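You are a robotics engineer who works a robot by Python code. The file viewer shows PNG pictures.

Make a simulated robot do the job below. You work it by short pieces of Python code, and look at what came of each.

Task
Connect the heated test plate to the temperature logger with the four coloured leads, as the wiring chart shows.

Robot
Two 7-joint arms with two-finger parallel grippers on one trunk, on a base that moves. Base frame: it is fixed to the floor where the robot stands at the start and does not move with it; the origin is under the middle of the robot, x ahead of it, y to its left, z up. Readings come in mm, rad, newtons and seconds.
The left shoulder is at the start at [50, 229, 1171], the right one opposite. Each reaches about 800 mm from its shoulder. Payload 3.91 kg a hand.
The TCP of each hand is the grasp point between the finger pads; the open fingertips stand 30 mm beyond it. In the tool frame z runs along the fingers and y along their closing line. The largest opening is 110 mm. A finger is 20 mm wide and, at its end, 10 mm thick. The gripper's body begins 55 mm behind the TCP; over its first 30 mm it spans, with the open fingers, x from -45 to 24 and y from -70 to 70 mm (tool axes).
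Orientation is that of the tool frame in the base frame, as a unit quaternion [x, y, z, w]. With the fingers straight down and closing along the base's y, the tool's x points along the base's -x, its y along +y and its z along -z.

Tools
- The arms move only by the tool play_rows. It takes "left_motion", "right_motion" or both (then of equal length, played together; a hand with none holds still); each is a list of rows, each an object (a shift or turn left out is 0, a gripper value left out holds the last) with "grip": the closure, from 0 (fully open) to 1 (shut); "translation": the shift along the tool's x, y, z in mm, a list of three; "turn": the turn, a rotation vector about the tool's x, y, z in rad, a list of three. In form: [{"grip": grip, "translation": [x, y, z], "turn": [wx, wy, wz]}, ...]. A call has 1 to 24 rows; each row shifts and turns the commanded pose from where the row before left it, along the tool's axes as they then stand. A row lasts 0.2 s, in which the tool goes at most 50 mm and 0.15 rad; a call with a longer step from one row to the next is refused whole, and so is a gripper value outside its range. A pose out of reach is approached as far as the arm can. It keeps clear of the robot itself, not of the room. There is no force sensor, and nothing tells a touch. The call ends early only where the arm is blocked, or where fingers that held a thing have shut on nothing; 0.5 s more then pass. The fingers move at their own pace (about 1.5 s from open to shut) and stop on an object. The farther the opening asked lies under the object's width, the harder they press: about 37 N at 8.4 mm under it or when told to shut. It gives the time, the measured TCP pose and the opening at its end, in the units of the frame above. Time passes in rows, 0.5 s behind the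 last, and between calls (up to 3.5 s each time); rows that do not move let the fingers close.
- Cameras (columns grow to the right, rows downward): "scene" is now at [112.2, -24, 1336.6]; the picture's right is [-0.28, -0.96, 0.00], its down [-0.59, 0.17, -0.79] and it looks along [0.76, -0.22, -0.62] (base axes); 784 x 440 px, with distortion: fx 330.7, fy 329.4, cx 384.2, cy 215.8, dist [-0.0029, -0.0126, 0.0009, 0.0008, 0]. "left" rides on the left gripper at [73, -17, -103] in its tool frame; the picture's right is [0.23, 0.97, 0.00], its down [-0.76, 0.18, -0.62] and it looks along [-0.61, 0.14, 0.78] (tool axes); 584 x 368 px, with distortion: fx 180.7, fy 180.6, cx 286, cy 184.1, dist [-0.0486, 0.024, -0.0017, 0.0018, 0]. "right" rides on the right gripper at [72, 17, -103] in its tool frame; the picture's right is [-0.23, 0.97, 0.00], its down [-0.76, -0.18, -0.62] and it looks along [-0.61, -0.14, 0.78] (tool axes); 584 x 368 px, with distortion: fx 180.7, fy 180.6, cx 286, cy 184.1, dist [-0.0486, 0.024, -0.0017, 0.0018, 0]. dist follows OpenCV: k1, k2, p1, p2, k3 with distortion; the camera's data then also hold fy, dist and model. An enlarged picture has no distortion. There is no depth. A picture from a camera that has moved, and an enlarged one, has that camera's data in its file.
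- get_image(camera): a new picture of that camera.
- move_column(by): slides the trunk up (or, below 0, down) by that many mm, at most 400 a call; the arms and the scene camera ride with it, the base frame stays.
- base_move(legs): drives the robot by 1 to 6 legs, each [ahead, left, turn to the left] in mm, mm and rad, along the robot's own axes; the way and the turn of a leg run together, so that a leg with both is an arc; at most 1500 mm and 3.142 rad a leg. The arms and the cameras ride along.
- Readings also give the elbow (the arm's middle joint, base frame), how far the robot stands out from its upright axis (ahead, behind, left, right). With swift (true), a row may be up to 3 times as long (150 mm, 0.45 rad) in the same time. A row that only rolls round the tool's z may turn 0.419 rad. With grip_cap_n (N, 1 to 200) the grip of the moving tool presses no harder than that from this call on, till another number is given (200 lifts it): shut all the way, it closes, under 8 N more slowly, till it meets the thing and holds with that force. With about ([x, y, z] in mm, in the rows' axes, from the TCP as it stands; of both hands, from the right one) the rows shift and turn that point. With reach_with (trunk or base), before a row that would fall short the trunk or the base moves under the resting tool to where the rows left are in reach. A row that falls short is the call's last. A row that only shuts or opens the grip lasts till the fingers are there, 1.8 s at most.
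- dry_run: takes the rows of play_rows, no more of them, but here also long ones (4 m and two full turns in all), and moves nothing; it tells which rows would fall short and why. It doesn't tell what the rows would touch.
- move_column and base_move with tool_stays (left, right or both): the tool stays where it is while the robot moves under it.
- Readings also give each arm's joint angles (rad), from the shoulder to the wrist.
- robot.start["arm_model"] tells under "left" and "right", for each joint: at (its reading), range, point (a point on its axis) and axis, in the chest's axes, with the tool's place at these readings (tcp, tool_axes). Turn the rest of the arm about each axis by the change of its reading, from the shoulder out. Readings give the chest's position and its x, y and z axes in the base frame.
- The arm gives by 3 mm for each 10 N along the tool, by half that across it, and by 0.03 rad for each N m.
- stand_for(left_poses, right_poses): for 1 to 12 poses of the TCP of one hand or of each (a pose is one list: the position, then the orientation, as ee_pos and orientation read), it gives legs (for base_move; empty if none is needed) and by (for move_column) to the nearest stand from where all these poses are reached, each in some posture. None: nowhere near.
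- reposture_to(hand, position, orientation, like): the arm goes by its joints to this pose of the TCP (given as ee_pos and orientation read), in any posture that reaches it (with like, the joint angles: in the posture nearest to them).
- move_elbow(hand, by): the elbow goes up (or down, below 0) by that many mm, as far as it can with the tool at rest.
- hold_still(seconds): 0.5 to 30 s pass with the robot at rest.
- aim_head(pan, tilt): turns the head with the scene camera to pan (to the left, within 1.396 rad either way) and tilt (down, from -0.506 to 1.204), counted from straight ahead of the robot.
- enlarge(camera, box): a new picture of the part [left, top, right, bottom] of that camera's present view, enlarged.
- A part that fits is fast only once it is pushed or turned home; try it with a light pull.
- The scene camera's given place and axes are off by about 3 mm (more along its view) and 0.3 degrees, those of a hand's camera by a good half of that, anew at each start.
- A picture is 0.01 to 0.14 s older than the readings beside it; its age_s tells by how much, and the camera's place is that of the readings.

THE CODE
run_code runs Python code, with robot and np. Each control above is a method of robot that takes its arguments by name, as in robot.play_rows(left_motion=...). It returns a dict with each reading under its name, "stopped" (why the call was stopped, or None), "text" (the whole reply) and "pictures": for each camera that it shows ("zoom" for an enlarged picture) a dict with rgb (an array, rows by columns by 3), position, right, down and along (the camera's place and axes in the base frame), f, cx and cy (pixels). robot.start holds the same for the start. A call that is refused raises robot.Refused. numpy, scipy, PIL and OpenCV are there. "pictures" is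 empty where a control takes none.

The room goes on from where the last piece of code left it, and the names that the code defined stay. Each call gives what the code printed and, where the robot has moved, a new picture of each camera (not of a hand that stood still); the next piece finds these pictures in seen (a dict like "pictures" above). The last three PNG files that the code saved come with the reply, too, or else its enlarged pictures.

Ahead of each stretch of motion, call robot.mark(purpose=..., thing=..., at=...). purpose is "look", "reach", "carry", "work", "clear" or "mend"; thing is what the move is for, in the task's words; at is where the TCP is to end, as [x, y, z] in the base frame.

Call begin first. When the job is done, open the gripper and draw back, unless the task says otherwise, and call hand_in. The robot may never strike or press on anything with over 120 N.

Request:
begin()

```text
The code runs in /workdir/runs/start0.
clock: 0.0
left_ee_pos: [352.1, -7.6, 1220.9]
left_orientation: [-0.001, 1.0, 0.0, 0.0]
left_grip_width: 110.0
left_joint angles: [2.077, 0.222, -1.37, 1.604, -1.049, 1.836, -1.635]
left_elbow: [314.4, 276.6, 1321.3]
right_ee_pos: [325.8, -353.2, 1198.7]
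right_orientation: [0.0, 1.0, 0.0, 0.0]
right_grip_width: 109.8
right_joint angles: [-0.044, 2.03, 0.518, 1.962, -0.956, 1.778, -2.552]
right_elbow: [74.5, -502.0, 1313.6]
trunk travel left (down, up): [-391.0, 112.0]
robot x, y, heading: [-1.8, -2.6, 0.001]
stands out: [398.0, 295.0, 337.0, 575.0]
chest position: [0.1, -0.2, 1171.5]
chest axes: [[1.0, 0.0, 0.0], [0.0, 1.0, 0.0], [0.0, 0.0, 1.0]]
head pan, tilt: [-0.283, 0.663]
at 0 s; pictures: scene, right, left
```

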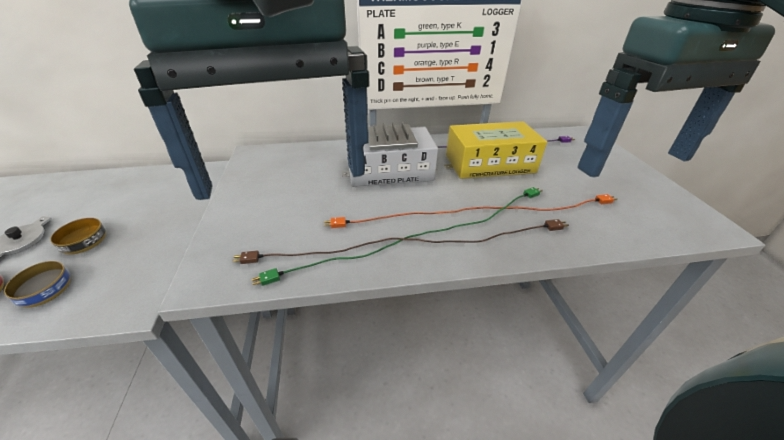

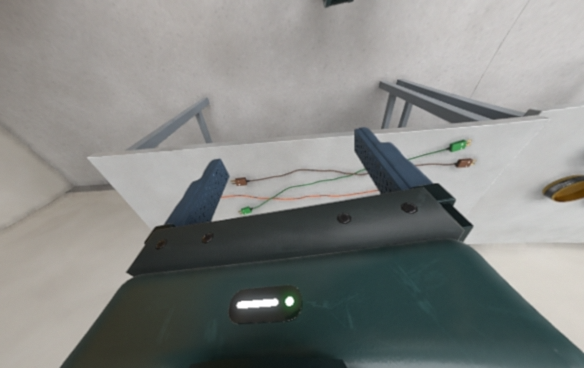

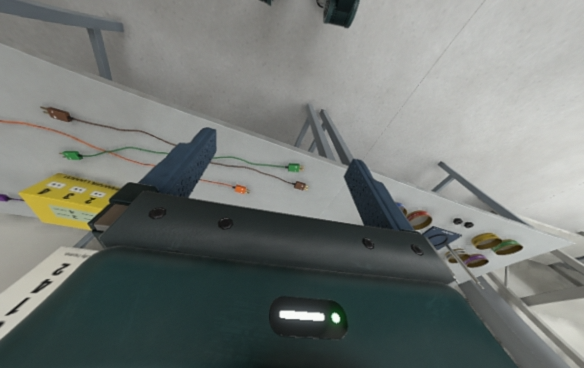

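```python
print(robot.start.keys())
print(robot.start['text'])
print(robot.start['arm_model'])
for k,v in robot.start['pictures'].items():
    print(k,{a:b for a,b in v.items() if a!='rgb'})
r=robot.enlarge(camera='scene',box=[340,0,540,115])
r=robot.enlarge(camera='scene',box=[330,105,590,200])
r=robot.enlarge(camera='scene',box=[200,160,640,320])
print([m for m in dir(robot) if not m.startswith('_')])
```

```text
dict_keys(['stopped', 'text', 'clock', 'left_ee_pos', 'left_orientation', 'left_grip_width', 'left_joint angles', 'left_elbow', 'right_ee_pos', 'right_orientation', 'right_grip_width', 'right_joint angles', 'right_elbow', 'trunk travel left (down, up)', 'robot x, y, heading', 'stands out', 'chest position', 'chest axes', 'head pan, tilt', 'pictures', 'arm_model'])
clock: 0.0
left_ee_pos: [352.1, -7.6, 1220.9]
left_orientation: [-0.001, 1.0, 0.0, 0.0]
left_grip_width: 110.0
left_joint angles: [2.077, 0.222, -1.37, 1.604, -1.049, 1.836, -1.635]
left_elbow: [314.4, 276.6, 1321.3]
right_ee_pos: [325.8, -353.2, 1198.7]
right_orientation: [0.0, 1.0, 0.0, 0.0]
right_grip_width: 109.8
right_joint angles: [-0.044, 2.03, 0.518, 1.962, -0.956, 1.778, -2.552]
right_elbow: [74.5, -502.0, 1313.6]
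trunk travel left (down, up): [-391.0, 112.0]
robot x, y, heading: [-1.8, -2.6, 0.001]
stands out: [398.0, 295.0, 337.0, 575.0]
chest position: [0.1, -0.2, 1171.5]
chest axes: [[1.0, 0.0, 0.0], [0.0, 1.0, 0.0], [0.0, 0.0, 1.0]]
head pan, tilt: [-0.283, 0.663]
{'left': {'at': [2.07659, 0.22201, -1.37026, 1.60448, -1.04824, 1.83591, -1.63537], 'range': [[-1.15192, 2.96706], [-0.40143, 2.56563], [-2.56563, 2.56563], [0.03491, 2.51327], [-2.86234, 2.86234], [-2.00713, 2.00713], [-3.00197, 3.00197]], 'point': [[50.0, 164.6, 0.0], [50.0, 229.0, 0.0], [129.4, 249.5, 44.0], [316.4, 278.1, 152.1], [339.6, 189.4, 186.9], [352.5, -7.0, 240.5], [352.5, -7.0, 185.5]], 'axis': [[0.0, -1.0, 0.0], [-0.4845, 0.0, 0.8748], [-0.8534, -0.2201, -0.4726], [0.5131, -0.1942, -0.8361], [-0.0634, 0.9628, -0.2626], [0.9978, 0.0658, 0.0001], [-0.0002, 0.0007, 1.0]], 'slides': [False, False, False, False, False, False, False], 'tcp': [352.6, -7.1, 50.5], 'tool_axes': [[-1.0, -0.0012, -0.0002], [-0.0012, 1.0, -0.0007], [0.0002, -0.0007, -1.0]]}, 'right': {'at': [-0.04416, 2.03017, 0.51819, 1.9621, -0.95696, 1.77832, -2.55185], 'range': [[-1.15192, 2.96706], [-0.40143, 2.56563], [-2.56563, 2.56563], [0.03491, 2.51327], [-2.86234, 2.86234], [-2.00713, 2.00713], [-3.00197, 3.00197]], 'point': [[50.0, -164.6, 0.0], [50.0, -229.0, 0.0], [51.8, -312.4, 41.2], [73.8, -502.5, 145.4], [159.0, -465.1, 176.5], [324.8, -353.9, 218.4], [324.8, -353.9, 163.4]], 'axis': [[0.0, -1.0, 0.0], [-0.999, 0.0, 0.0441], [0.0195, -0.8963, 0.443], [-0.4605, 0.3852, 0.7997], [0.8129, 0.5448, 0.2057], [-0.5567, 0.8307, -0.0004], [0.0, -0.0005, -1.0]], 'slides': [False, False, False, False, False, False, False], 'tcp': [324.8, -354.0, 28.4], 'tool_axes': [[-1.0, -0.0007, 0.0], [-0.0007, 1.0, -0.0005], [0.0, -0.0005, -1.0]]}}
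scene {'position': array([ 112.2,  -24. , 1336.6]), 'right': array([-0.2782, -0.9605,  0.    ]), 'down': array([-0.5917,  0.1714, -0.7877]), 'along': array([ 0.7566, -0.2191, -0.616 ]), 'f': 330.7, 'cx': 384.2, 'cy': 215.8, 'fy': 329.4, 'dist': array([-0.0029, -0.0126,  0.0009,  0.0008,  0.    ]), 'model': 'radial', 'age_s': 0.034}
right {'position': array([ 251.3, -337. , 1302.6]), 'right': array([ 0.2268,  0.9739, -0.0015]), 'down': array([ 0.7617, -0.1765,  0.6235]), 'along': array([ 0.607 , -0.1425, -0.7818]), 'f': 180.7, 'cx': 286.0, 'cy': 184.1, 'fy': 180.6, 'dist': array([-0.0486,  0.024 , -0.0017,  0.0018,  0.    ]), 'model': 'radial', 'age_s': 0.035}
left {'position': array([ 280.2,  -24.2, 1323.9]), 'right': array([-2.291e-01,  9.734e-01, -2.000e-04]), 'down': array([0.7618, 0.1794, 0.6224]), 'along': array([ 0.6059,  0.1424, -0.7826]), 'f': 180.7, 'cx': 286.0, 'cy': 184.1, 'fy': 180.6, 'dist': array([-0.0486,  0.024 , -0.0017,  0.0018,  0.    ]), 'model': 'radial', 'age_s': 0.041}
['Refused', 'start']
at 0 s; pictures: 002_zoom.png, 003_zoom.png, 004_zoom.png
```

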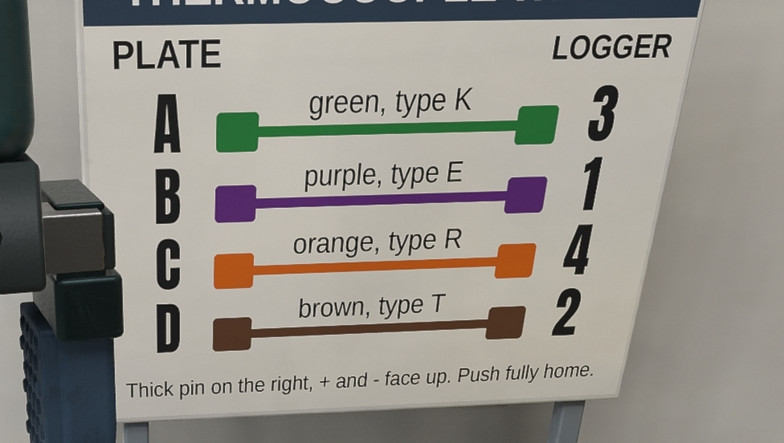

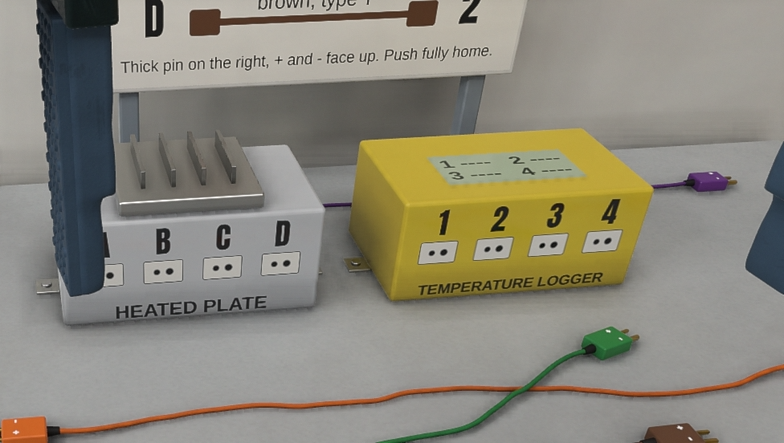

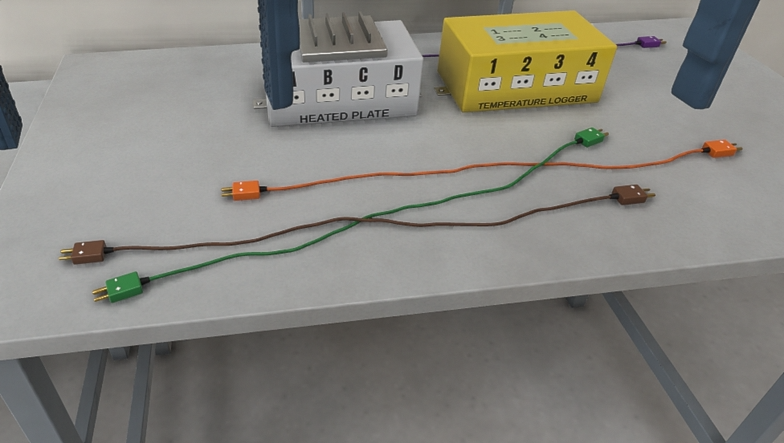

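```python
import cv2
from PIL import Image
from scipy.spatial.transform import Rotation as Rot
def Z(cam,box):
    return robot.enlarge(camera=cam,box=[int(b) for b in box])['pictures']['zoom']
def save(p,name,scale=1):
    a=p['rgb'] if isinstance(p,dict) else p
    if scale!=1: a=cv2.resize(a,None,fx=scale,fy=scale,interpolation=cv2.INTER_CUBIC)
    Image.fromarray(a).save(name)
def ray(p,u,v):
    f=p['f'];fy=p.get('fy',f)
    if 'dist' in p and p['dist'] is not None and np.any(p['dist']):
        K=np.array([[f,0,p['cx']],[0,fy,p['cy']],[0,0,1.]])
        x,y=cv2.undistortPointsIter(np.array([[[u,v]]],float),K,np.array(p['dist']),None,None,(3,100,1e-10))[0,0]
    else: x=(u-p['cx'])/f;y=(v-p['cy'])/fy
    d=np.array(p['right'])*x+np.array(p['down'])*y+np.array(p['along'])
    return np.array(p['position'],float),d/np.linalg.norm(d)
def onz(p,u,v,z):
    o,d=ray(p,u,v);return o+d*(z-o[2])/d[2]
def proj(p,P):
    P=np.atleast_2d(np.array(P,float))-p['position']
    c=np.stack([P@p['right'],P@p['down'],P@p['along']],1)
    f=p['f'];fy=p.get('fy',f)
    K=np.array([[f,0,p['cx']],[0,fy,p['cy']],[0,0,1.]])
    dist=np.array(p['dist'],float) if p.get('dist') is not None else np.zeros(5)
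    return cv2.projectPoints(c,np.zeros(3),np.zeros(3),K,dist)[0][:,0].squeeze()
def tri(*obs):
    A=np.zeros((3,3));b=np.zeros(3)
    rs=[ray(*o) for o in obs]
    for o,d in rs:
        M=np.eye(3)-np.outer(d,d);A+=M;b+=M@o
    X=np.linalg.solve(A,b)
    return X,[round(float(np.linalg.norm(np.cross(X-o,d))),1) for o,d in rs]
np.set_printoptions(precision=2,suppress=True)
z1=Z('scene',[220,225,350,298]);z2=Z('scene',[490,170,620,243]);z3=Z('scene',[440,110,580,189])
print({a:b for a,b in z1.items() if a!='rgb'}, z1['rgb'].shape)
```

```text
{'position': array([ 112.2,  -24. , 1336.6]), 'right': array([-0.28, -0.96,  0.  ]), 'down': array([-0.59,  0.17, -0.79]), 'along': array([ 0.76, -0.22, -0.62]), 'f': 1987.0, 'cx': 989.5, 'cy': -54.1, 'age_s': 0.034} (443, 784, 3)
at 0 s; pictures: 005_zoom.png, 006_zoom.png, 007_zoom.png
```

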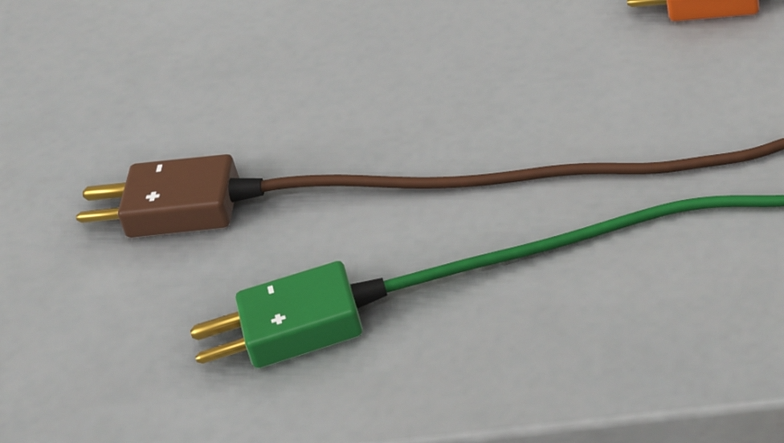

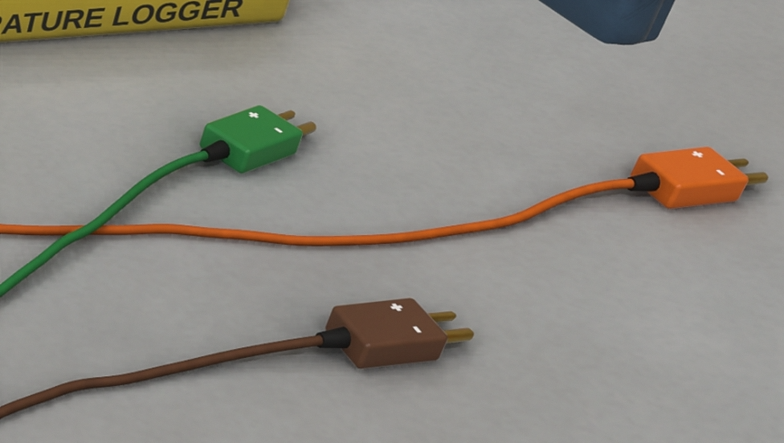

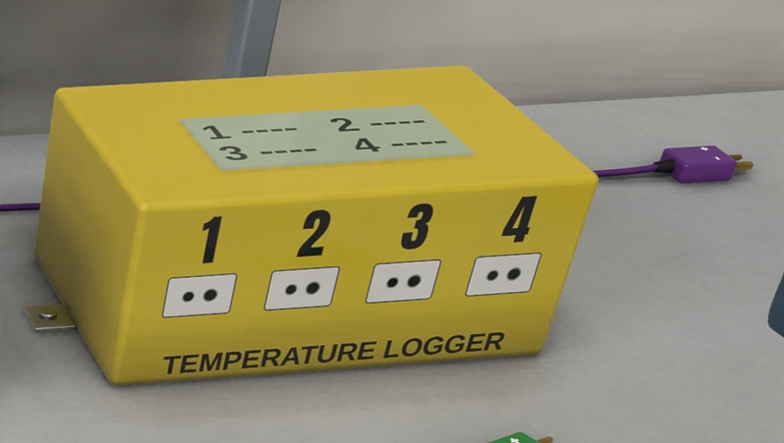

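```python
l1=Z('left',[225,150,323,212]);r1=Z('right',[400,120,498,182]);l2=Z('left',[0,95,200,221])
print(l1['rgb'].shape)
```

```text
(372, 584, 3)
at 0 s; pictures: 008_zoom.png, 009_zoom.png, 010_zoom.png
```

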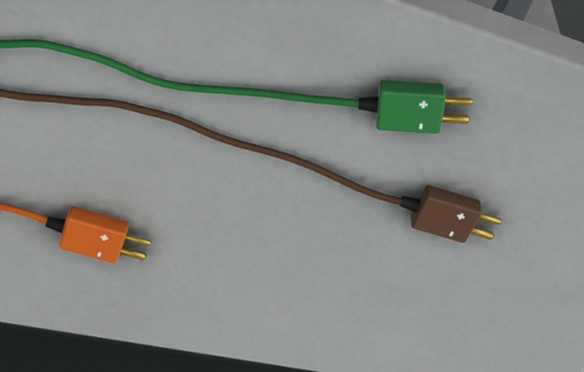

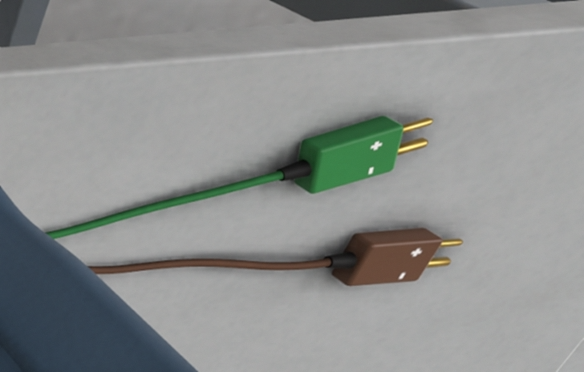

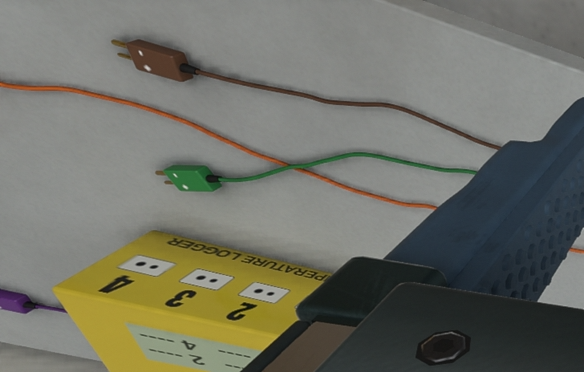

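```python
print('g+',tri((z1,278.5,319),(l1,423.5,104),(r1,376,146)))
print('g-',tri((z1,270.5,289.5),(l1,421,126),(r1,370.5,170.5)))
print('b+',tri((z1,152.5,197),(l1,460.5,216),(r1,416.5,252.5)))
print('b-',tri((z1,159,168.5),(l1,451,233.5),(r1,402,275.5)))
print('gpin thin',tri((z1,196,358.5),(l1,473,101.5),(r1,432,121)))
print('gpin thick',tri((z1,191,333),(l1,470,119),(r1,427,142.5)))
print('gboot',tri((z1,386,287),(l1,358,103),(r1,283,174)))
l3=Z('left',[10,165,108,227]);z4=Z('scene',[335,115,465,188]); r2=Z('right',[205,165,303,227])
```

```text
g+ (array([564.46,  71.8 , 868.92]), [2.8, 2.0, 1.6])
g- (array([577.64,  74.11, 868.83]), [2.9, 1.9, 1.7])
b+ (array([629.98, 110.85, 869.34]), [2.7, 1.8, 1.5])
b- (array([643.1 , 109.25, 869.4 ]), [2.8, 1.8, 1.6])
gpin thin (array([561.08,  97.36, 862.73]), [2.8, 2.1, 1.6])
gpin thick (array([571.71,  98.93, 863.11]), [2.8, 2.2, 1.5])
gboot (array([574.26,  40.23, 863.72]), [2.5, 1.6, 1.6])
at 0 s; pictures: 011_zoom.png, 012_zoom.png, 013_zoom.png
```

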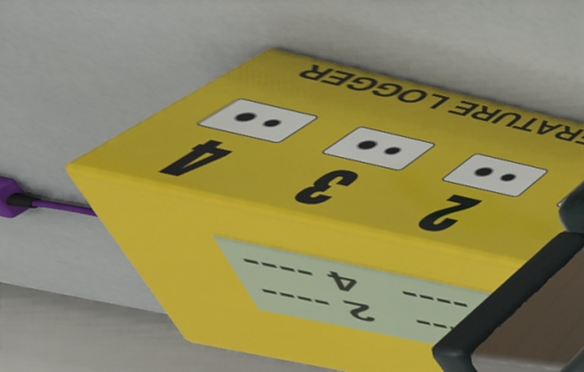

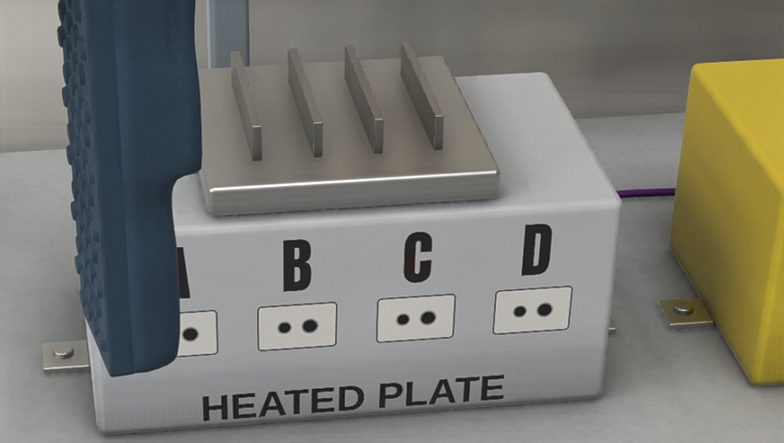

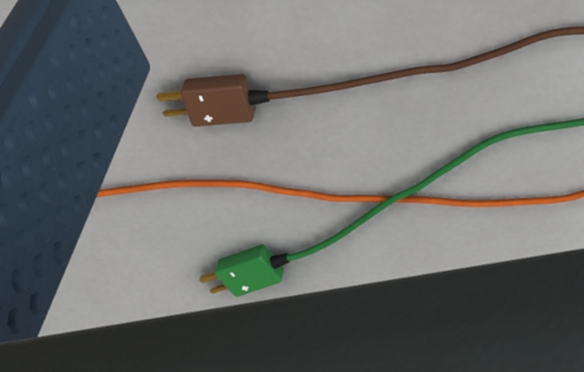

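```python
print('4 thick',tri((z3,513.5,273),(l3,245,117.5)))
print('4 thin',tri((z3,492.5,275),(l3,271.5,123)))
print('3 thick',tri((z3,414,280.5),(l3,367.5,145.5)))
print('3 thin',tri((z3,392.5,282),(l3,392.5,151)))
print('2 thick',tri((z3,312.5,287.5),(l3,483.5,172)))
print('2 thin',tri((z3,291,289),(l3,508,177.5)))
print('top r corner',tri((z3,598,178),(l3,68,167)))
print('bot r corner',tri((z3,540,353),(l3,273,49)))
print('top back r corner',tri((z3,466,66),(l3,189,343)))
print('purple boot',tri((z3,653,168),(l3,33,202)))
print('bR+',tri((z2,397,307),(r2,208.5,118.5),(l2,147.5,68.5)))
print('bR-',tri((z2,417,329.5),(r2,201,99),(l2,140.5,53)))
print('gR+',tri((z2,253.5,115),(r2,244.5,288),(l2,181,187)))
print('gR-',tri((z2,278,130),(r2,233,274.5),(l2,174,175.5)))
S=robot.start['pictures']['scene']
for n,uv in dict(tfl=(161,313),tfr=(764,246),tbl=(241,143),tbr=(612,127),oL=(337,222),oR=(606,199),pR=(565,139)).items(): print(n,onz(S,*uv,858))
for n,uv in dict(pl=(100,435),pr=(602,397),lgbl=(671,245),lgfl=(752,385),back=(640,113),backl=(30,151),pur=(645,192)).items(): print(n,onz(z4,*uv,856))
```

```text
4 thick (array([ 759.06, -620.73,  914.46]), [0.9, 0.9])
4 thin (array([ 760.2 , -609.9 ,  914.41]), [0.9, 0.9])
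3 thick (array([ 767.45, -571.96,  913.32]), [1.0, 1.0])
3 thin (array([ 767.87, -560.33,  914.05]), [1.0, 1.0])
2 thick (array([ 772.13, -519.74,  915.08]), [1.0, 1.0])
2 thin (array([ 773.86, -509.31,  914.88]), [1.1, 1.1])
top r corner (array([ 762.02, -655.07,  957.55]), [1.0, 1.0])
bot r corner (array([ 759.15, -651.8 ,  865.07]), [1.0, 1.0])
top back r corner (array([ 899.72, -678.87,  955.9 ]), [1.0, 1.0])
purple boot (array([ 902.89, -828.89,  877.59]), [0.3, 0.3])
bR+ (array([ 558.29, -555.68,  870.72]), [1.6, 1.2, 0.6])
bR- (array([ 545.08, -554.32,  870.64]), [1.8, 1.0, 0.9])
gR+ (array([ 683.24, -583.34,  873.1 ]), [2.2, 1.5, 0.9])
gR- (array([ 671.82, -586.57,  871.64]), [1.8, 1.2, 0.6])
tfl [546.19 248.85 858.  ]
tfr [ 371.72 -951.35  858.  ]
tbl [1206.08  149.55  858.  ]
tbr [  974.55 -1130.62   858.  ]
oL [707.93 -83.74 858.  ]
oR [ 611.34 -750.73  858.  ]
pR [ 935.59 -894.5   858.  ]
pl [ 847.79 -146.62  856.  ]
pr [ 815.4  -371.92  856.  ]
lgbl [ 941.27 -463.53  856.  ]
lgfl [ 805.88 -441.98  856.  ]
back [1094.42 -514.15  856.  ]
backl [1142.23 -168.02  856.  ]
pur [1000.52 -475.47  856.  ]
at 0 s; pictures: none, as the robot has not moved
```

```python
TH=-0.144
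def T2B(u,v,z): return np.array([np.cos(TH)*u-np.sin(TH)*v,np.sin(TH)*u+np.cos(TH)*v,z])
def B2T(P): 
    P=np.array(P,float);return np.stack([np.cos(TH)*P[...,0]+np.sin(TH)*P[...,1],-np.sin(TH)*P[...,0]+np.cos(TH)*P[...,1],P[...,2]],-1)
R0=Rot.from_quat([0,1,0,0])
def ori(yaw,pitch=0,roll=0):
    # yaw: direction of the pins (tool -x) in base frame; pitch>0: fingers lean to point toward the pins' direction
    return Rot.from_euler('z',yaw)*Rot.from_euler('x',roll)*Rot.from_euler('y',-pitch)*R0
def pose(P,R): return [float(x) for x in P]+[float(x) for x in R.as_quat()]
for u in (900,950,1000,1055,1100):
    r=robot.stand_for(left_poses=[pose(T2B(u,-80,888),ori(TH+np.pi/2))],right_poses=[pose(T2B(u,-600,888),ori(TH-np.pi/2))])
    print(u,r['text'])
r=robot.stand_for(right_poses=[pose(T2B(1055,-751,888),ori(TH-np.pi/2))]);print(r['text'])
r=robot.stand_for(left_poses=[pose(T2B(1055,-80,888),ori(TH+np.pi/2))]);print(r['text'])
L=robot.start['pictures']['left'];Rr=robot.start['pictures']['right']
print(onz(L,340,25,50),onz(Rr,338,5,50))
print(B2T(onz(S,372,130,856)),B2T(onz(S,485,120,856)))
a=Z('left',[200,0,440,150]);a=Z('left',[0,215,200,341]);a=Z('scene',[335,60,535,173])
```

```text
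900 legs: [[300.0, -375.0, 0.0]]
by: -100.0
950 legs: [[300.0, -450.0, 0.0]]
by: -100.0
1000 legs: None
by: None
1055 legs: None
by: None
1100 legs: None
by: None
legs: [[225.0, -600.0, 0.0], [0.0, 0.0, 0.524]]
by: -100.0
legs: [[300.0, -75.0, 0.0], [0.0, 0.0, -1.571]]
by: -100.0
[140.29 238.56  50.  ] [166.02 -53.35  50.  ]
[1219.84 -117.35  856.  ] [1253.31 -548.45  856.  ]
at 0 s; pictures: scene, 021_zoom.png, 022_zoom.png, 023_zoom.png
```

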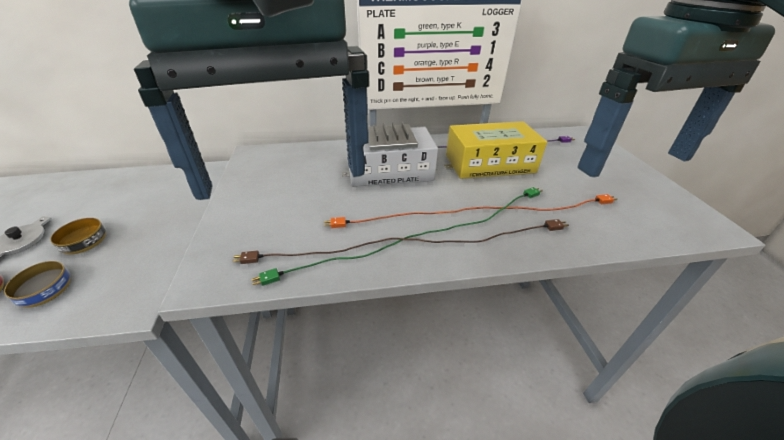

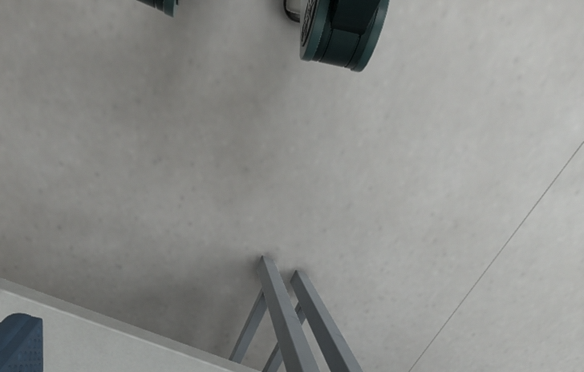

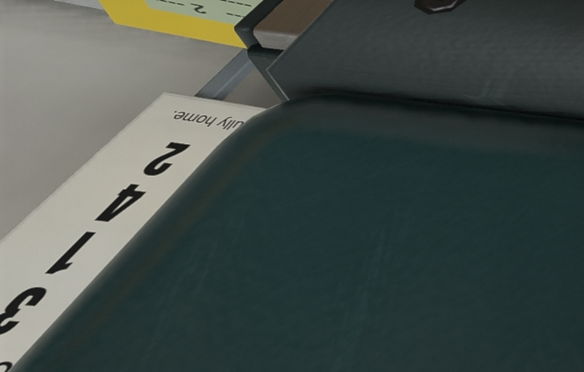

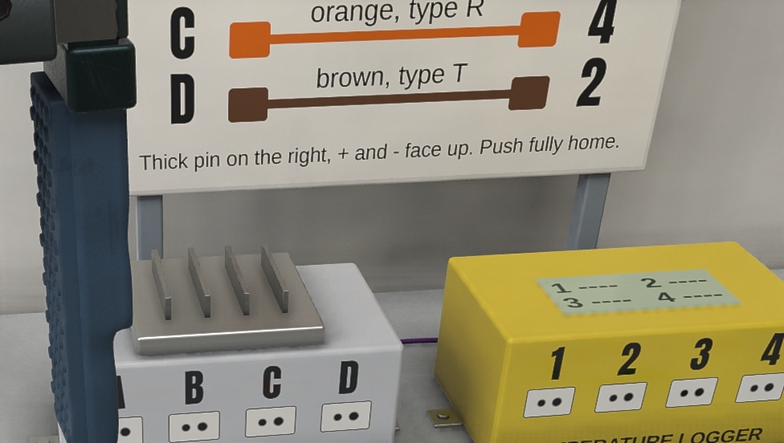

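```python
from scipy.optimize import least_squares
AM=robot.start['arm_model']
def fk(h,q):
    m=AM[h];R=np.eye(3);t=np.zeros(3);pts=[]
    for i in range(7):
        a=np.array(m['axis'][i]);a=a/np.linalg.norm(a);p=np.array(m['point'][i])
        Ri=cv2.Rodrigues(a*(q[i]-m['at'][i]))[0]
        pts.append(R@p+t)
        t=R@(p-Ri@p)+t;R=R@Ri
    return R@np.array(m['tcp'])+t,R@np.array(m['tool_axes']).T,np.array(pts)
def ik(h,P,R,q0,w=3.0):
    rg=np.array(AM[h]['range']);mid=rg.mean(1);hw=(rg[:,1]-rg[:,0])/2
    def f(q):
        p,M,_=fk(h,q)
        return np.r_[p-P,300*cv2.Rodrigues(M@R.T)[0][:,0],w*(q-q0),1.0*((q-mid)/hw)**5]
    s=least_squares(f,np.clip(q0,rg[:,0]+.031,rg[:,1]-.031),bounds=(rg[:,0]+.03,rg[:,1]-.03))
    return s.x,np.linalg.norm(s.fun[:6])
def chk(h,base,zc,poses):
    # base=(u,v,heading rel. table); poses in table frame (u,v,z,yaw,pitch)
    q=np.array(AM[h]['at']);p0,M0,_=fk(h,q)
    Rb=Rot.from_euler('z',base[2]);y0=0;pi0=0
    for n,(u,v,z,yaw,pi) in poses:
        P=Rb.inv().apply(np.array([u-base[0],v-base[1],z-zc]));yaw=yaw-base[2];em=0
        for s in np.linspace(0,1,9)[1:]:
            q,e=ik(h,p0+(P-p0)*s,ori(y0+(yaw-y0)*s,pi0+(pi-pi0)*s).as_matrix(),q);em=max(e,em)
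        p0=P;y0=yaw;pi0=pi
        el=Rb.apply(fk(h,q)[2][3])+[base[0],base[1],zc]
        print(h,n,q,round(e,1),round(em,1),el.round())
PI=0.26
for base,zc in (((290,-250,0),1171),((290,-250,0),1100)):
    print(base,zc)
    chk('left',base,zc,[('bL',(615,180,890,1.5,PI)),('D',(830,-215,930,0,PI)),('gL',(555,140,890,1.8,PI)),('A',(830,-62,930,0,PI)),('oL',(713,10,890,1.6,PI)),('C',(830,-165,930,0,PI))])
    chk('right',base,zc,[('bR',(625,-455,890,-1.5,PI)),('2',(830,-410,930,0,PI)),('gR',(756,-470,890,-1.1,PI)),('3',(830,-462,930,0,PI)),('oR',(712,-650,890,-1.6,PI)),('4',(830,-513,930,0,PI))])
la=Z('left',[0,215,200,341]);sa=Z('scene',[335,60,535,173])
X,e=tri((sa,643,170),(la,162,93));print('chart br',B2T(X),e)
for uv in ((660,335),(700,322),(520,290),(590,398),(275,435)): print(uv,B2T(onz(S,*uv,0)))
for uv in ((0,135),(55,190),(110,187)): print(uv,B2T(onz(Rr,*uv,0)))
print(B2T(onz(Rr,87,157,856)),B2T(onz(Rr,148,224,856)),B2T(onz(Rr,545,116,856)))
```

```text
(290, -250, 0) 1171
left bL [ 1.66  1.53 -2.01  2.15 -1.99  1.42 -0.94] 0.0 0.0 [ 372.  288. 1165.]
left D [ 1.59  0.28 -1.78  1.44 -1.77  1.27 -1.93] 0.0 0.0 [ 643.   46. 1173.]
left gL [ 1.53  1.57 -1.93  2.35 -1.99  1.51 -0.5 ] 0.0 0.0 [ 357.  289. 1163.]
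left A [ 1.59  0.7  -1.78  1.63 -1.79  1.23 -2.15] 0.0 0.0 [ 590.  163. 1171.]
left oL [ 1.49  0.87 -1.79  1.9  -1.83  1.55 -0.47] 0.0 0.0 [ 554.  203. 1150.]
left C [ 1.58  0.43 -1.76  1.53 -1.8   1.27 -1.98] 0.0 0.0 [ 630.   89. 1169.]
right bR [-1.12  2.54  0.7   2.24 -1.68  1.13 -0.12] 10.0 10.0 [ 583. -645. 1271.]
right 2 [-1.12  2.54  0.82  1.76 -1.53  0.85 -2.06] 40.0 40.0 [ 583. -644. 1273.]
right gR [-1.12  2.54  0.7   1.89 -1.61  1.02 -0.86] 26.6 37.0 [ 583. -645. 1271.]
right 3 [-1.12  2.54  0.74  1.68 -1.46  0.83 -2.17] 10.6 24.0 [ 583. -644. 1272.]
right oR [-0.97  2.25  0.39  1.83 -1.55  1.02 -0.78] 0.0 0.0 [ 516. -716. 1269.]
right 4 [-1.11  2.46  0.7   1.64 -1.42  0.82 -2.31] 0.0 0.0 [ 571. -663. 1267.]
(290, -250, 0) 1100
left bL [ 1.83  1.58 -1.93  2.2  -1.85  1.63 -1.02] 0.0 0.0 [ 357.  289. 1097.]
left D [ 1.72  0.29 -1.73  1.46 -1.66  1.37 -1.96] 0.0 0.0 [ 640.   49. 1141.]
left gL [ 1.79  1.64 -1.9   2.41 -1.8   1.73 -0.56] 0.0 0.0 [ 340.  290. 1093.]
left A [ 1.73  0.71 -1.75  1.65 -1.67  1.33 -2.18] 0.0 0.0 [ 586.  165. 1136.]
left oL [ 1.72  0.89 -1.85  1.95 -1.66  1.62 -0.49] 0.0 0.0 [ 550.  207. 1127.]
left C [ 1.73  0.43 -1.75  1.55 -1.66  1.35 -2.01] 0.0 0.0 [ 627.   91. 1142.]
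right bR [-0.93  2.54  0.75  2.28 -1.45  1.2  -0.22] 0.1 0.1 [ 559. -644. 1246.]
right 2 [-1.12  2.54  1.01  1.69 -1.46  1.08 -2.12] 15.4 15.4 [ 583. -642. 1205.]
right gR [-1.1   2.52  0.87  1.85 -1.52  1.24 -0.92] 0.0 11.5 [ 579. -647. 1207.]
right 3 [-1.09  2.49  0.92  1.66 -1.42  1.05 -2.24] 0.0 0.0 [ 571. -656. 1208.]
right oR [-0.81  2.15  0.48  1.87 -1.51  1.24 -0.86] 0.0 0.0 [ 480. -733. 1210.]
right 4 [-1.    2.41  0.79  1.65 -1.35  1.   -2.37] 0.0 0.0 [ 550. -675. 1217.]
chart br [1043.58 -484.7   994.93] [0.2, 0.2]
(660, 335) [  768.84 -1355.22     0.  ]
(700, 322) [  800.45 -1599.48     0.  ]
(520, 290) [1102.5  -843.03    0.  ]
(590, 398) [ 564.66 -871.11    0.  ]
(275, 435) [603.78 316.98   0.  ]
(0, 135) [  691.8  -2485.77     0.  ]
(55, 190) [ 1223.99 -2630.65     0.  ]
(110, 187) [ 1229.45 -2085.89     0.  ]
[ 504.81 -896.36  856.  ] [ 809.16 -892.45  856.  ] [496.68 309.37 856.  ]
at 0 s; pictures: 025_zoom.png, 026_zoom.png
```

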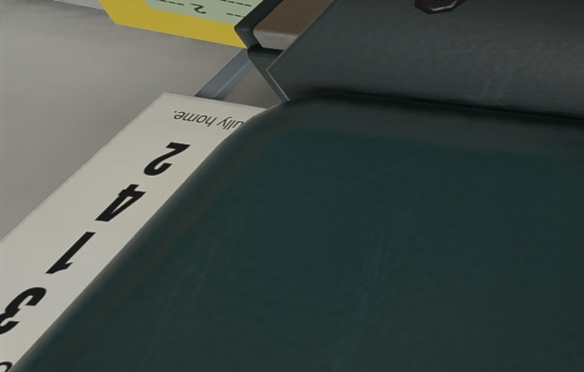

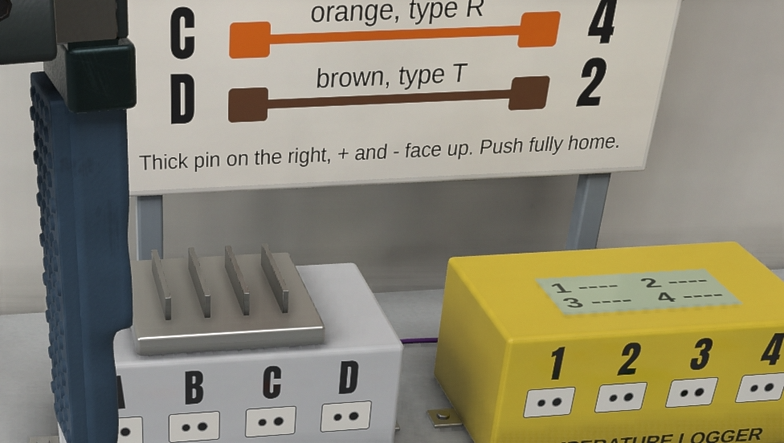

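```python
def chk(h,base,zc,poses,q=None):
    q=np.array([1.9,1.0,-1.9,2.0,-1.7,1.5,-0.9]) if q is None else np.array(q)
    Rb=Rot.from_euler('z',base[2])
    for n,(u,v,z,yaw,pi) in poses:
        P=Rb.inv().apply(np.array([u-base[0],v-base[1],z-zc]));yaw=yaw-base[2]
        for k in range(2): q,e=ik(h,P,ori(yaw,pi).as_matrix(),q)
        el=Rb.apply(fk(h,q)[2][3])+[base[0],base[1],zc]
        print(h,n,q,round(e,1),el.round())
for base,zc in (((240,-250,0),1171),):
    chk('left',base,zc,[('bL',(615,180,960,1.5,PI)),('bL',(615,180,890,1.5,PI)),('D',(835,-215,930,0,PI)),('gL',(555,140,890,1.8,PI)),('A',(835,-62,930,0,PI)),('oL',(713,10,890,1.6,PI)),('C',(835,-165,930,0,PI))])
    chk('right',base,zc,[('bR',(625,-455,960,-1.5,PI)),('bR',(625,-455,890,-1.5,PI)),('2',(835,-410,930,0,PI)),('gR',(756,-470,890,-1.1,PI)),('3',(835,-462,930,0,PI)),('oR',(712,-650,890,-1.6,PI)),('4',(835,-513,930,0,PI))])
for base in ((340,-560,0.5),(340,-520,0.7),(330,-560,0.9)):
    print(base);chk('right',base,1171,[('p',(1054,-745,890,-1.57,PI)),('pull',(450,-1150,1000,-2.3,PI)),('1',(835,-360,930,0,PI))])
a=Z('scene',[360,205,490,278]);a=Z('scene',[500,100,630,173]);zo=Z('scene',[290,185,420,258])
```

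```text
left bL [ 1.85  1.42 -1.97  2.03 -1.81  1.58 -1.03] 0.0 [ 355.  283. 1182.]
left bL [ 1.69  1.37 -2.03  1.98 -1.91  1.39 -0.97] 0.0 [ 369.  279. 1171.]
left D [ 1.57  0.18 -1.78  1.14 -1.71  1.24 -2.13] 0.0 [ 599.   14. 1167.]
left gL [ 1.5   1.43 -1.85  2.19 -1.93  1.51 -0.52] 0.0 [ 351.  283. 1161.]
left A [ 1.54  0.58 -1.7   1.35 -1.76  1.24 -2.32] 0.0 [ 560.  131. 1159.]
left oL [ 1.48  0.78 -1.75  1.69 -1.82  1.55 -0.6 ] 0.0 [ 524.  182. 1145.]
left C [ 1.53  0.32 -1.7   1.24 -1.78  1.27 -2.18] 0.0 [ 590.   59. 1156.]
right bR [ 1.8   0.76 -1.93  2.09 -1.61  1.56 -0.34] 0.0 [ 522. -680. 1218.]
right bR [ 1.65  0.73 -2.    2.04 -1.77  1.45 -0.3 ] 0.0 [ 533. -672. 1183.]
right 2 [ 1.63  0.5  -1.85  1.33 -1.67  1.17 -2.26] 0.0 [ 572. -610. 1181.]
right gR [ 1.59  0.63 -1.91  1.58 -1.79  1.37 -1.03] 0.0 [ 552. -646. 1169.]
right 3 [ 1.6   0.62 -1.81  1.36 -1.69  1.17 -2.36] 0.0 [ 554. -643. 1174.]
right oR [ 1.57  1.05 -1.87  1.61 -1.8   1.42 -0.92] 0.0 [ 461. -738. 1164.]
right 4 [ 1.57  0.72 -1.76  1.35 -1.69  1.18 -2.47] 0.0 [ 535. -670. 1167.]
(340, -560, 0.5)
right p [ 1.53  0.83 -1.91  0.87 -1.58  1.41 -1.01] 0.0 [ 793. -820. 1156.]
right pull [ 0.15  2.54 -2.22  1.94  0.13  0.42 -2.54] 0.0 [ 541. -927. 1412.]
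right 1 [-1.12  2.54  0.95  1.91 -1.61  0.98 -1.39] 117.0 [ 785. -764. 1275.]
(340, -520, 0.7)
right p [ 1.63  1.28 -2.01  1.12 -1.61  1.37 -1.  ] 0.0 [ 796. -817. 1169.]
right pull [ 0.5   2.54 -2.54  1.62 -0.11  0.57 -2.36] 18.7 [ 544. -891. 1381.]
right 1 [-1.12  2.54  0.82  1.88 -1.61  1.07 -1.24] 14.3 [ 818. -632. 1273.]
(330, -560, 0.9)
right p [ 1.7   1.53 -2.04  1.22 -1.66  1.4  -0.96] 0.0 [ 802. -831. 1166.]
right pull [ 0.42  2.54 -2.54  1.76 -0.38  0.51 -1.93] 104.9 [ 613. -871. 1391.]
right 1 [-0.99  2.51  0.58  1.87 -1.53  0.97 -1.18] 0.0 [ 816. -596. 1297.]
at 0 s; pictures: 027_zoom.png, 028_zoom.png, 029_zoom.png
```

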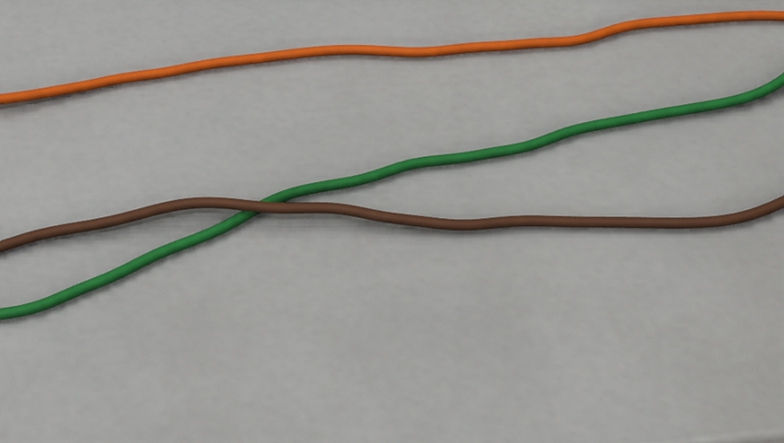

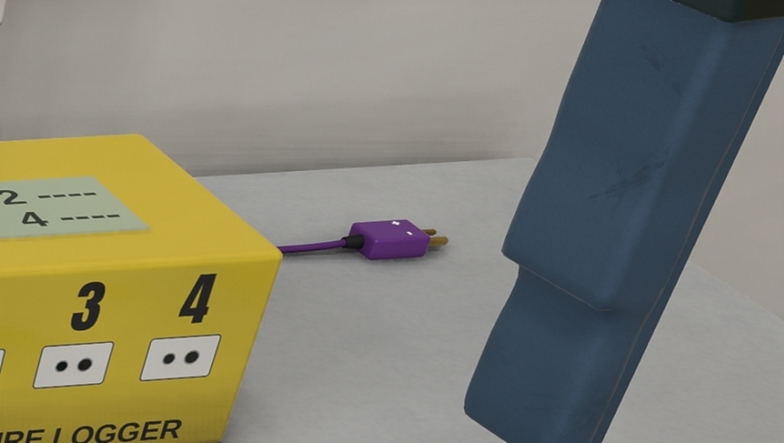

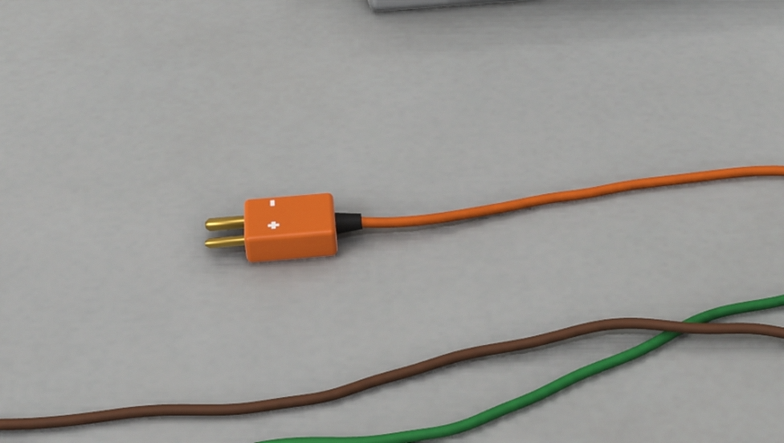

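```python
zp=Z('scene',[500,100,630,173])
robot.mark(purpose='reach',thing='leads on the table',at=[549,-340,1221])
r=robot.base_move(legs=[[223,-264,-0.145]]);print(r['text'])
r=robot.aim_head(pan=0.0,tilt=0.85);print(r['text']);ST=r
```

```text
clock: 3.0
left_ee_pos: [548.6, -330.2, 1222.0]
left_orientation: [0.07, 0.998, 0.0, 0.001]
left_grip_width: 110.0
left_joint angles: [2.077, 0.222, -1.37, 1.604, -1.049, 1.836, -1.635]
left_elbow: [549.6, -44.9, 1324.8]
right_ee_pos: [473.1, -670.7, 1199.8]
right_orientation: [0.069, 0.998, 0.0, 0.0]
right_grip_width: 109.8
right_joint angles: [-0.044, 2.03, 0.518, 1.962, -0.956, 1.778, -2.552]
right_elbow: [200.4, -782.3, 1317.9]
trunk travel left (down, up): [-391.0, 112.0]
robot x, y, heading: [200.8, -274.6, -0.137]
stands out: [398.0, 295.0, 337.0, 575.0]
chest position: [200.3, -273.8, 1171.0]
chest axes: [[0.9901, -0.1401, -0.0001], [0.1401, 0.9901, -0.0003], [0.0001, 0.0003, 1.0]]
head pan, tilt: [-0.283, 0.663]
clock: 4.2
left_ee_pos: [548.6, -331.3, 1222.1]
left_orientation: [0.07, 0.998, 0.0, 0.001]
left_grip_width: 110.0
left_joint angles: [2.077, 0.222, -1.37, 1.604, -1.049, 1.836, -1.635]
left_elbow: [550.9, -43.9, 1325.6]
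right_ee_pos: [472.7, -668.8, 1199.2]
right_orientation: [0.069, 0.998, 0.0, 0.0]
right_grip_width: 109.8
right_joint angles: [-0.044, 2.03, 0.518, 1.962, -0.956, 1.778, -2.552]
right_elbow: [200.4, -782.3, 1317.9]
trunk travel left (down, up): [-391.0, 112.0]
robot x, y, heading: [201.0, -274.9, -0.137]
stands out: [398.0, 295.0, 337.0, 575.0]
chest position: [200.1, -273.8, 1170.8]
chest axes: [[0.9901, -0.1402, 0.0], [0.1402, 0.9901, 0.0], [0.0, 0.0, 1.0]]
head pan, tilt: [-0.002, 0.85]
at 4 s; pictures: scene, right, left, 030_zoom.png
```

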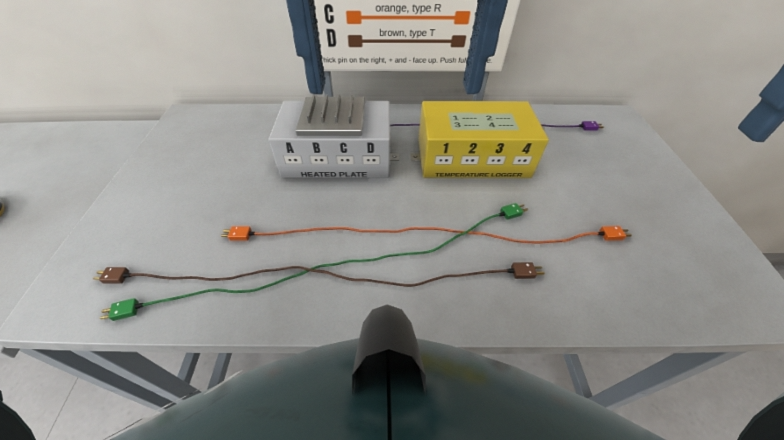

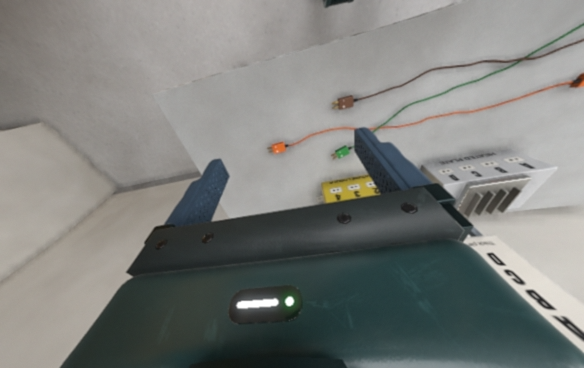

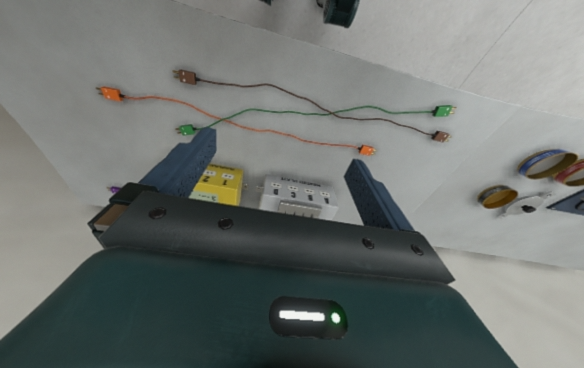

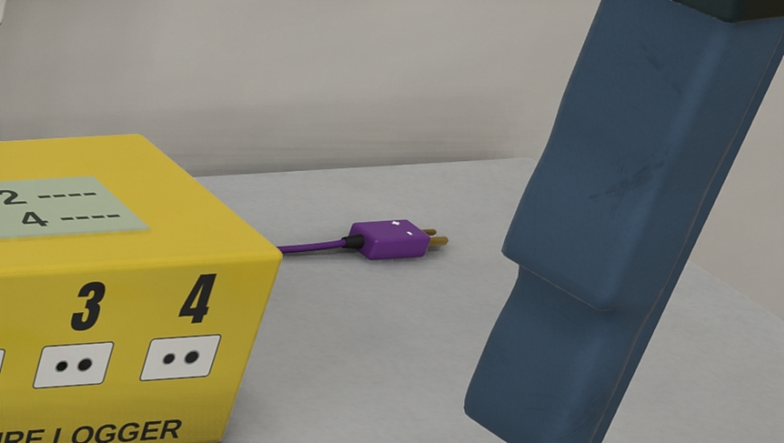

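```python
from scipy import ndimage as ndi
SZ={'scene':(784,440),'left':(584,368),'right':(584,368)}
def G(cam): return robot.get_image(camera=cam)['pictures'][cam]
def ZP(cam,P,k=6,full=None):
    p=full or G(cam);u,v=proj(p,P);W,H=SZ[cam];w=int(round(W/k));h=int(round(H/k))
    if not(0<u<W and 0<v<H): return None
    l=int(np.clip(u-w/2,0,W-w));t=int(np.clip(v-h/2,0,H-h))
    return Z(cam,[l,t,l+w,t+h])
PL={'gL':np.array([570,70,869.]),'bL':np.array([636,108,869.]),'oL':np.array([700,-80,869.]),'oR':np.array([605,-745,869.]),'gR':np.array([680,-585,869.]),'bR':np.array([552,-553,869.]),'pR':np.array([925,-885,869.])}
V1={}
for cam in SZ:
    f=G(cam);V1[cam,'full']=f
    for n,P in list(PL.items())+[('plate',T2B(858,-138,910)),('logger',T2B(858,-436,910))]:
        V1[cam,n]=ZP(cam,P,full=f)
def mosaic(ims,cols,w=390,h=245):
    out=np.zeros((h*((len(ims)+cols-1)//cols),w*cols,3),np.uint8)
    for i,a in enumerate(ims):
        if a is None: continue
        a=a['rgb'] if isinstance(a,dict) else a
        out[i//cols*h:(i//cols+1)*h,i%cols*w:(i%cols+1)*w]=cv2.resize(a,(w,h),interpolation=cv2.INTER_AREA)
    return out
for cam in SZ: save(mosaic([V1[cam,n] for n in list(PL)+['plate','logger']],3),f'm_{cam}.png')
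```

```text
at 4 s; pictures: m_scene.png, m_left.png, m_right.png
```

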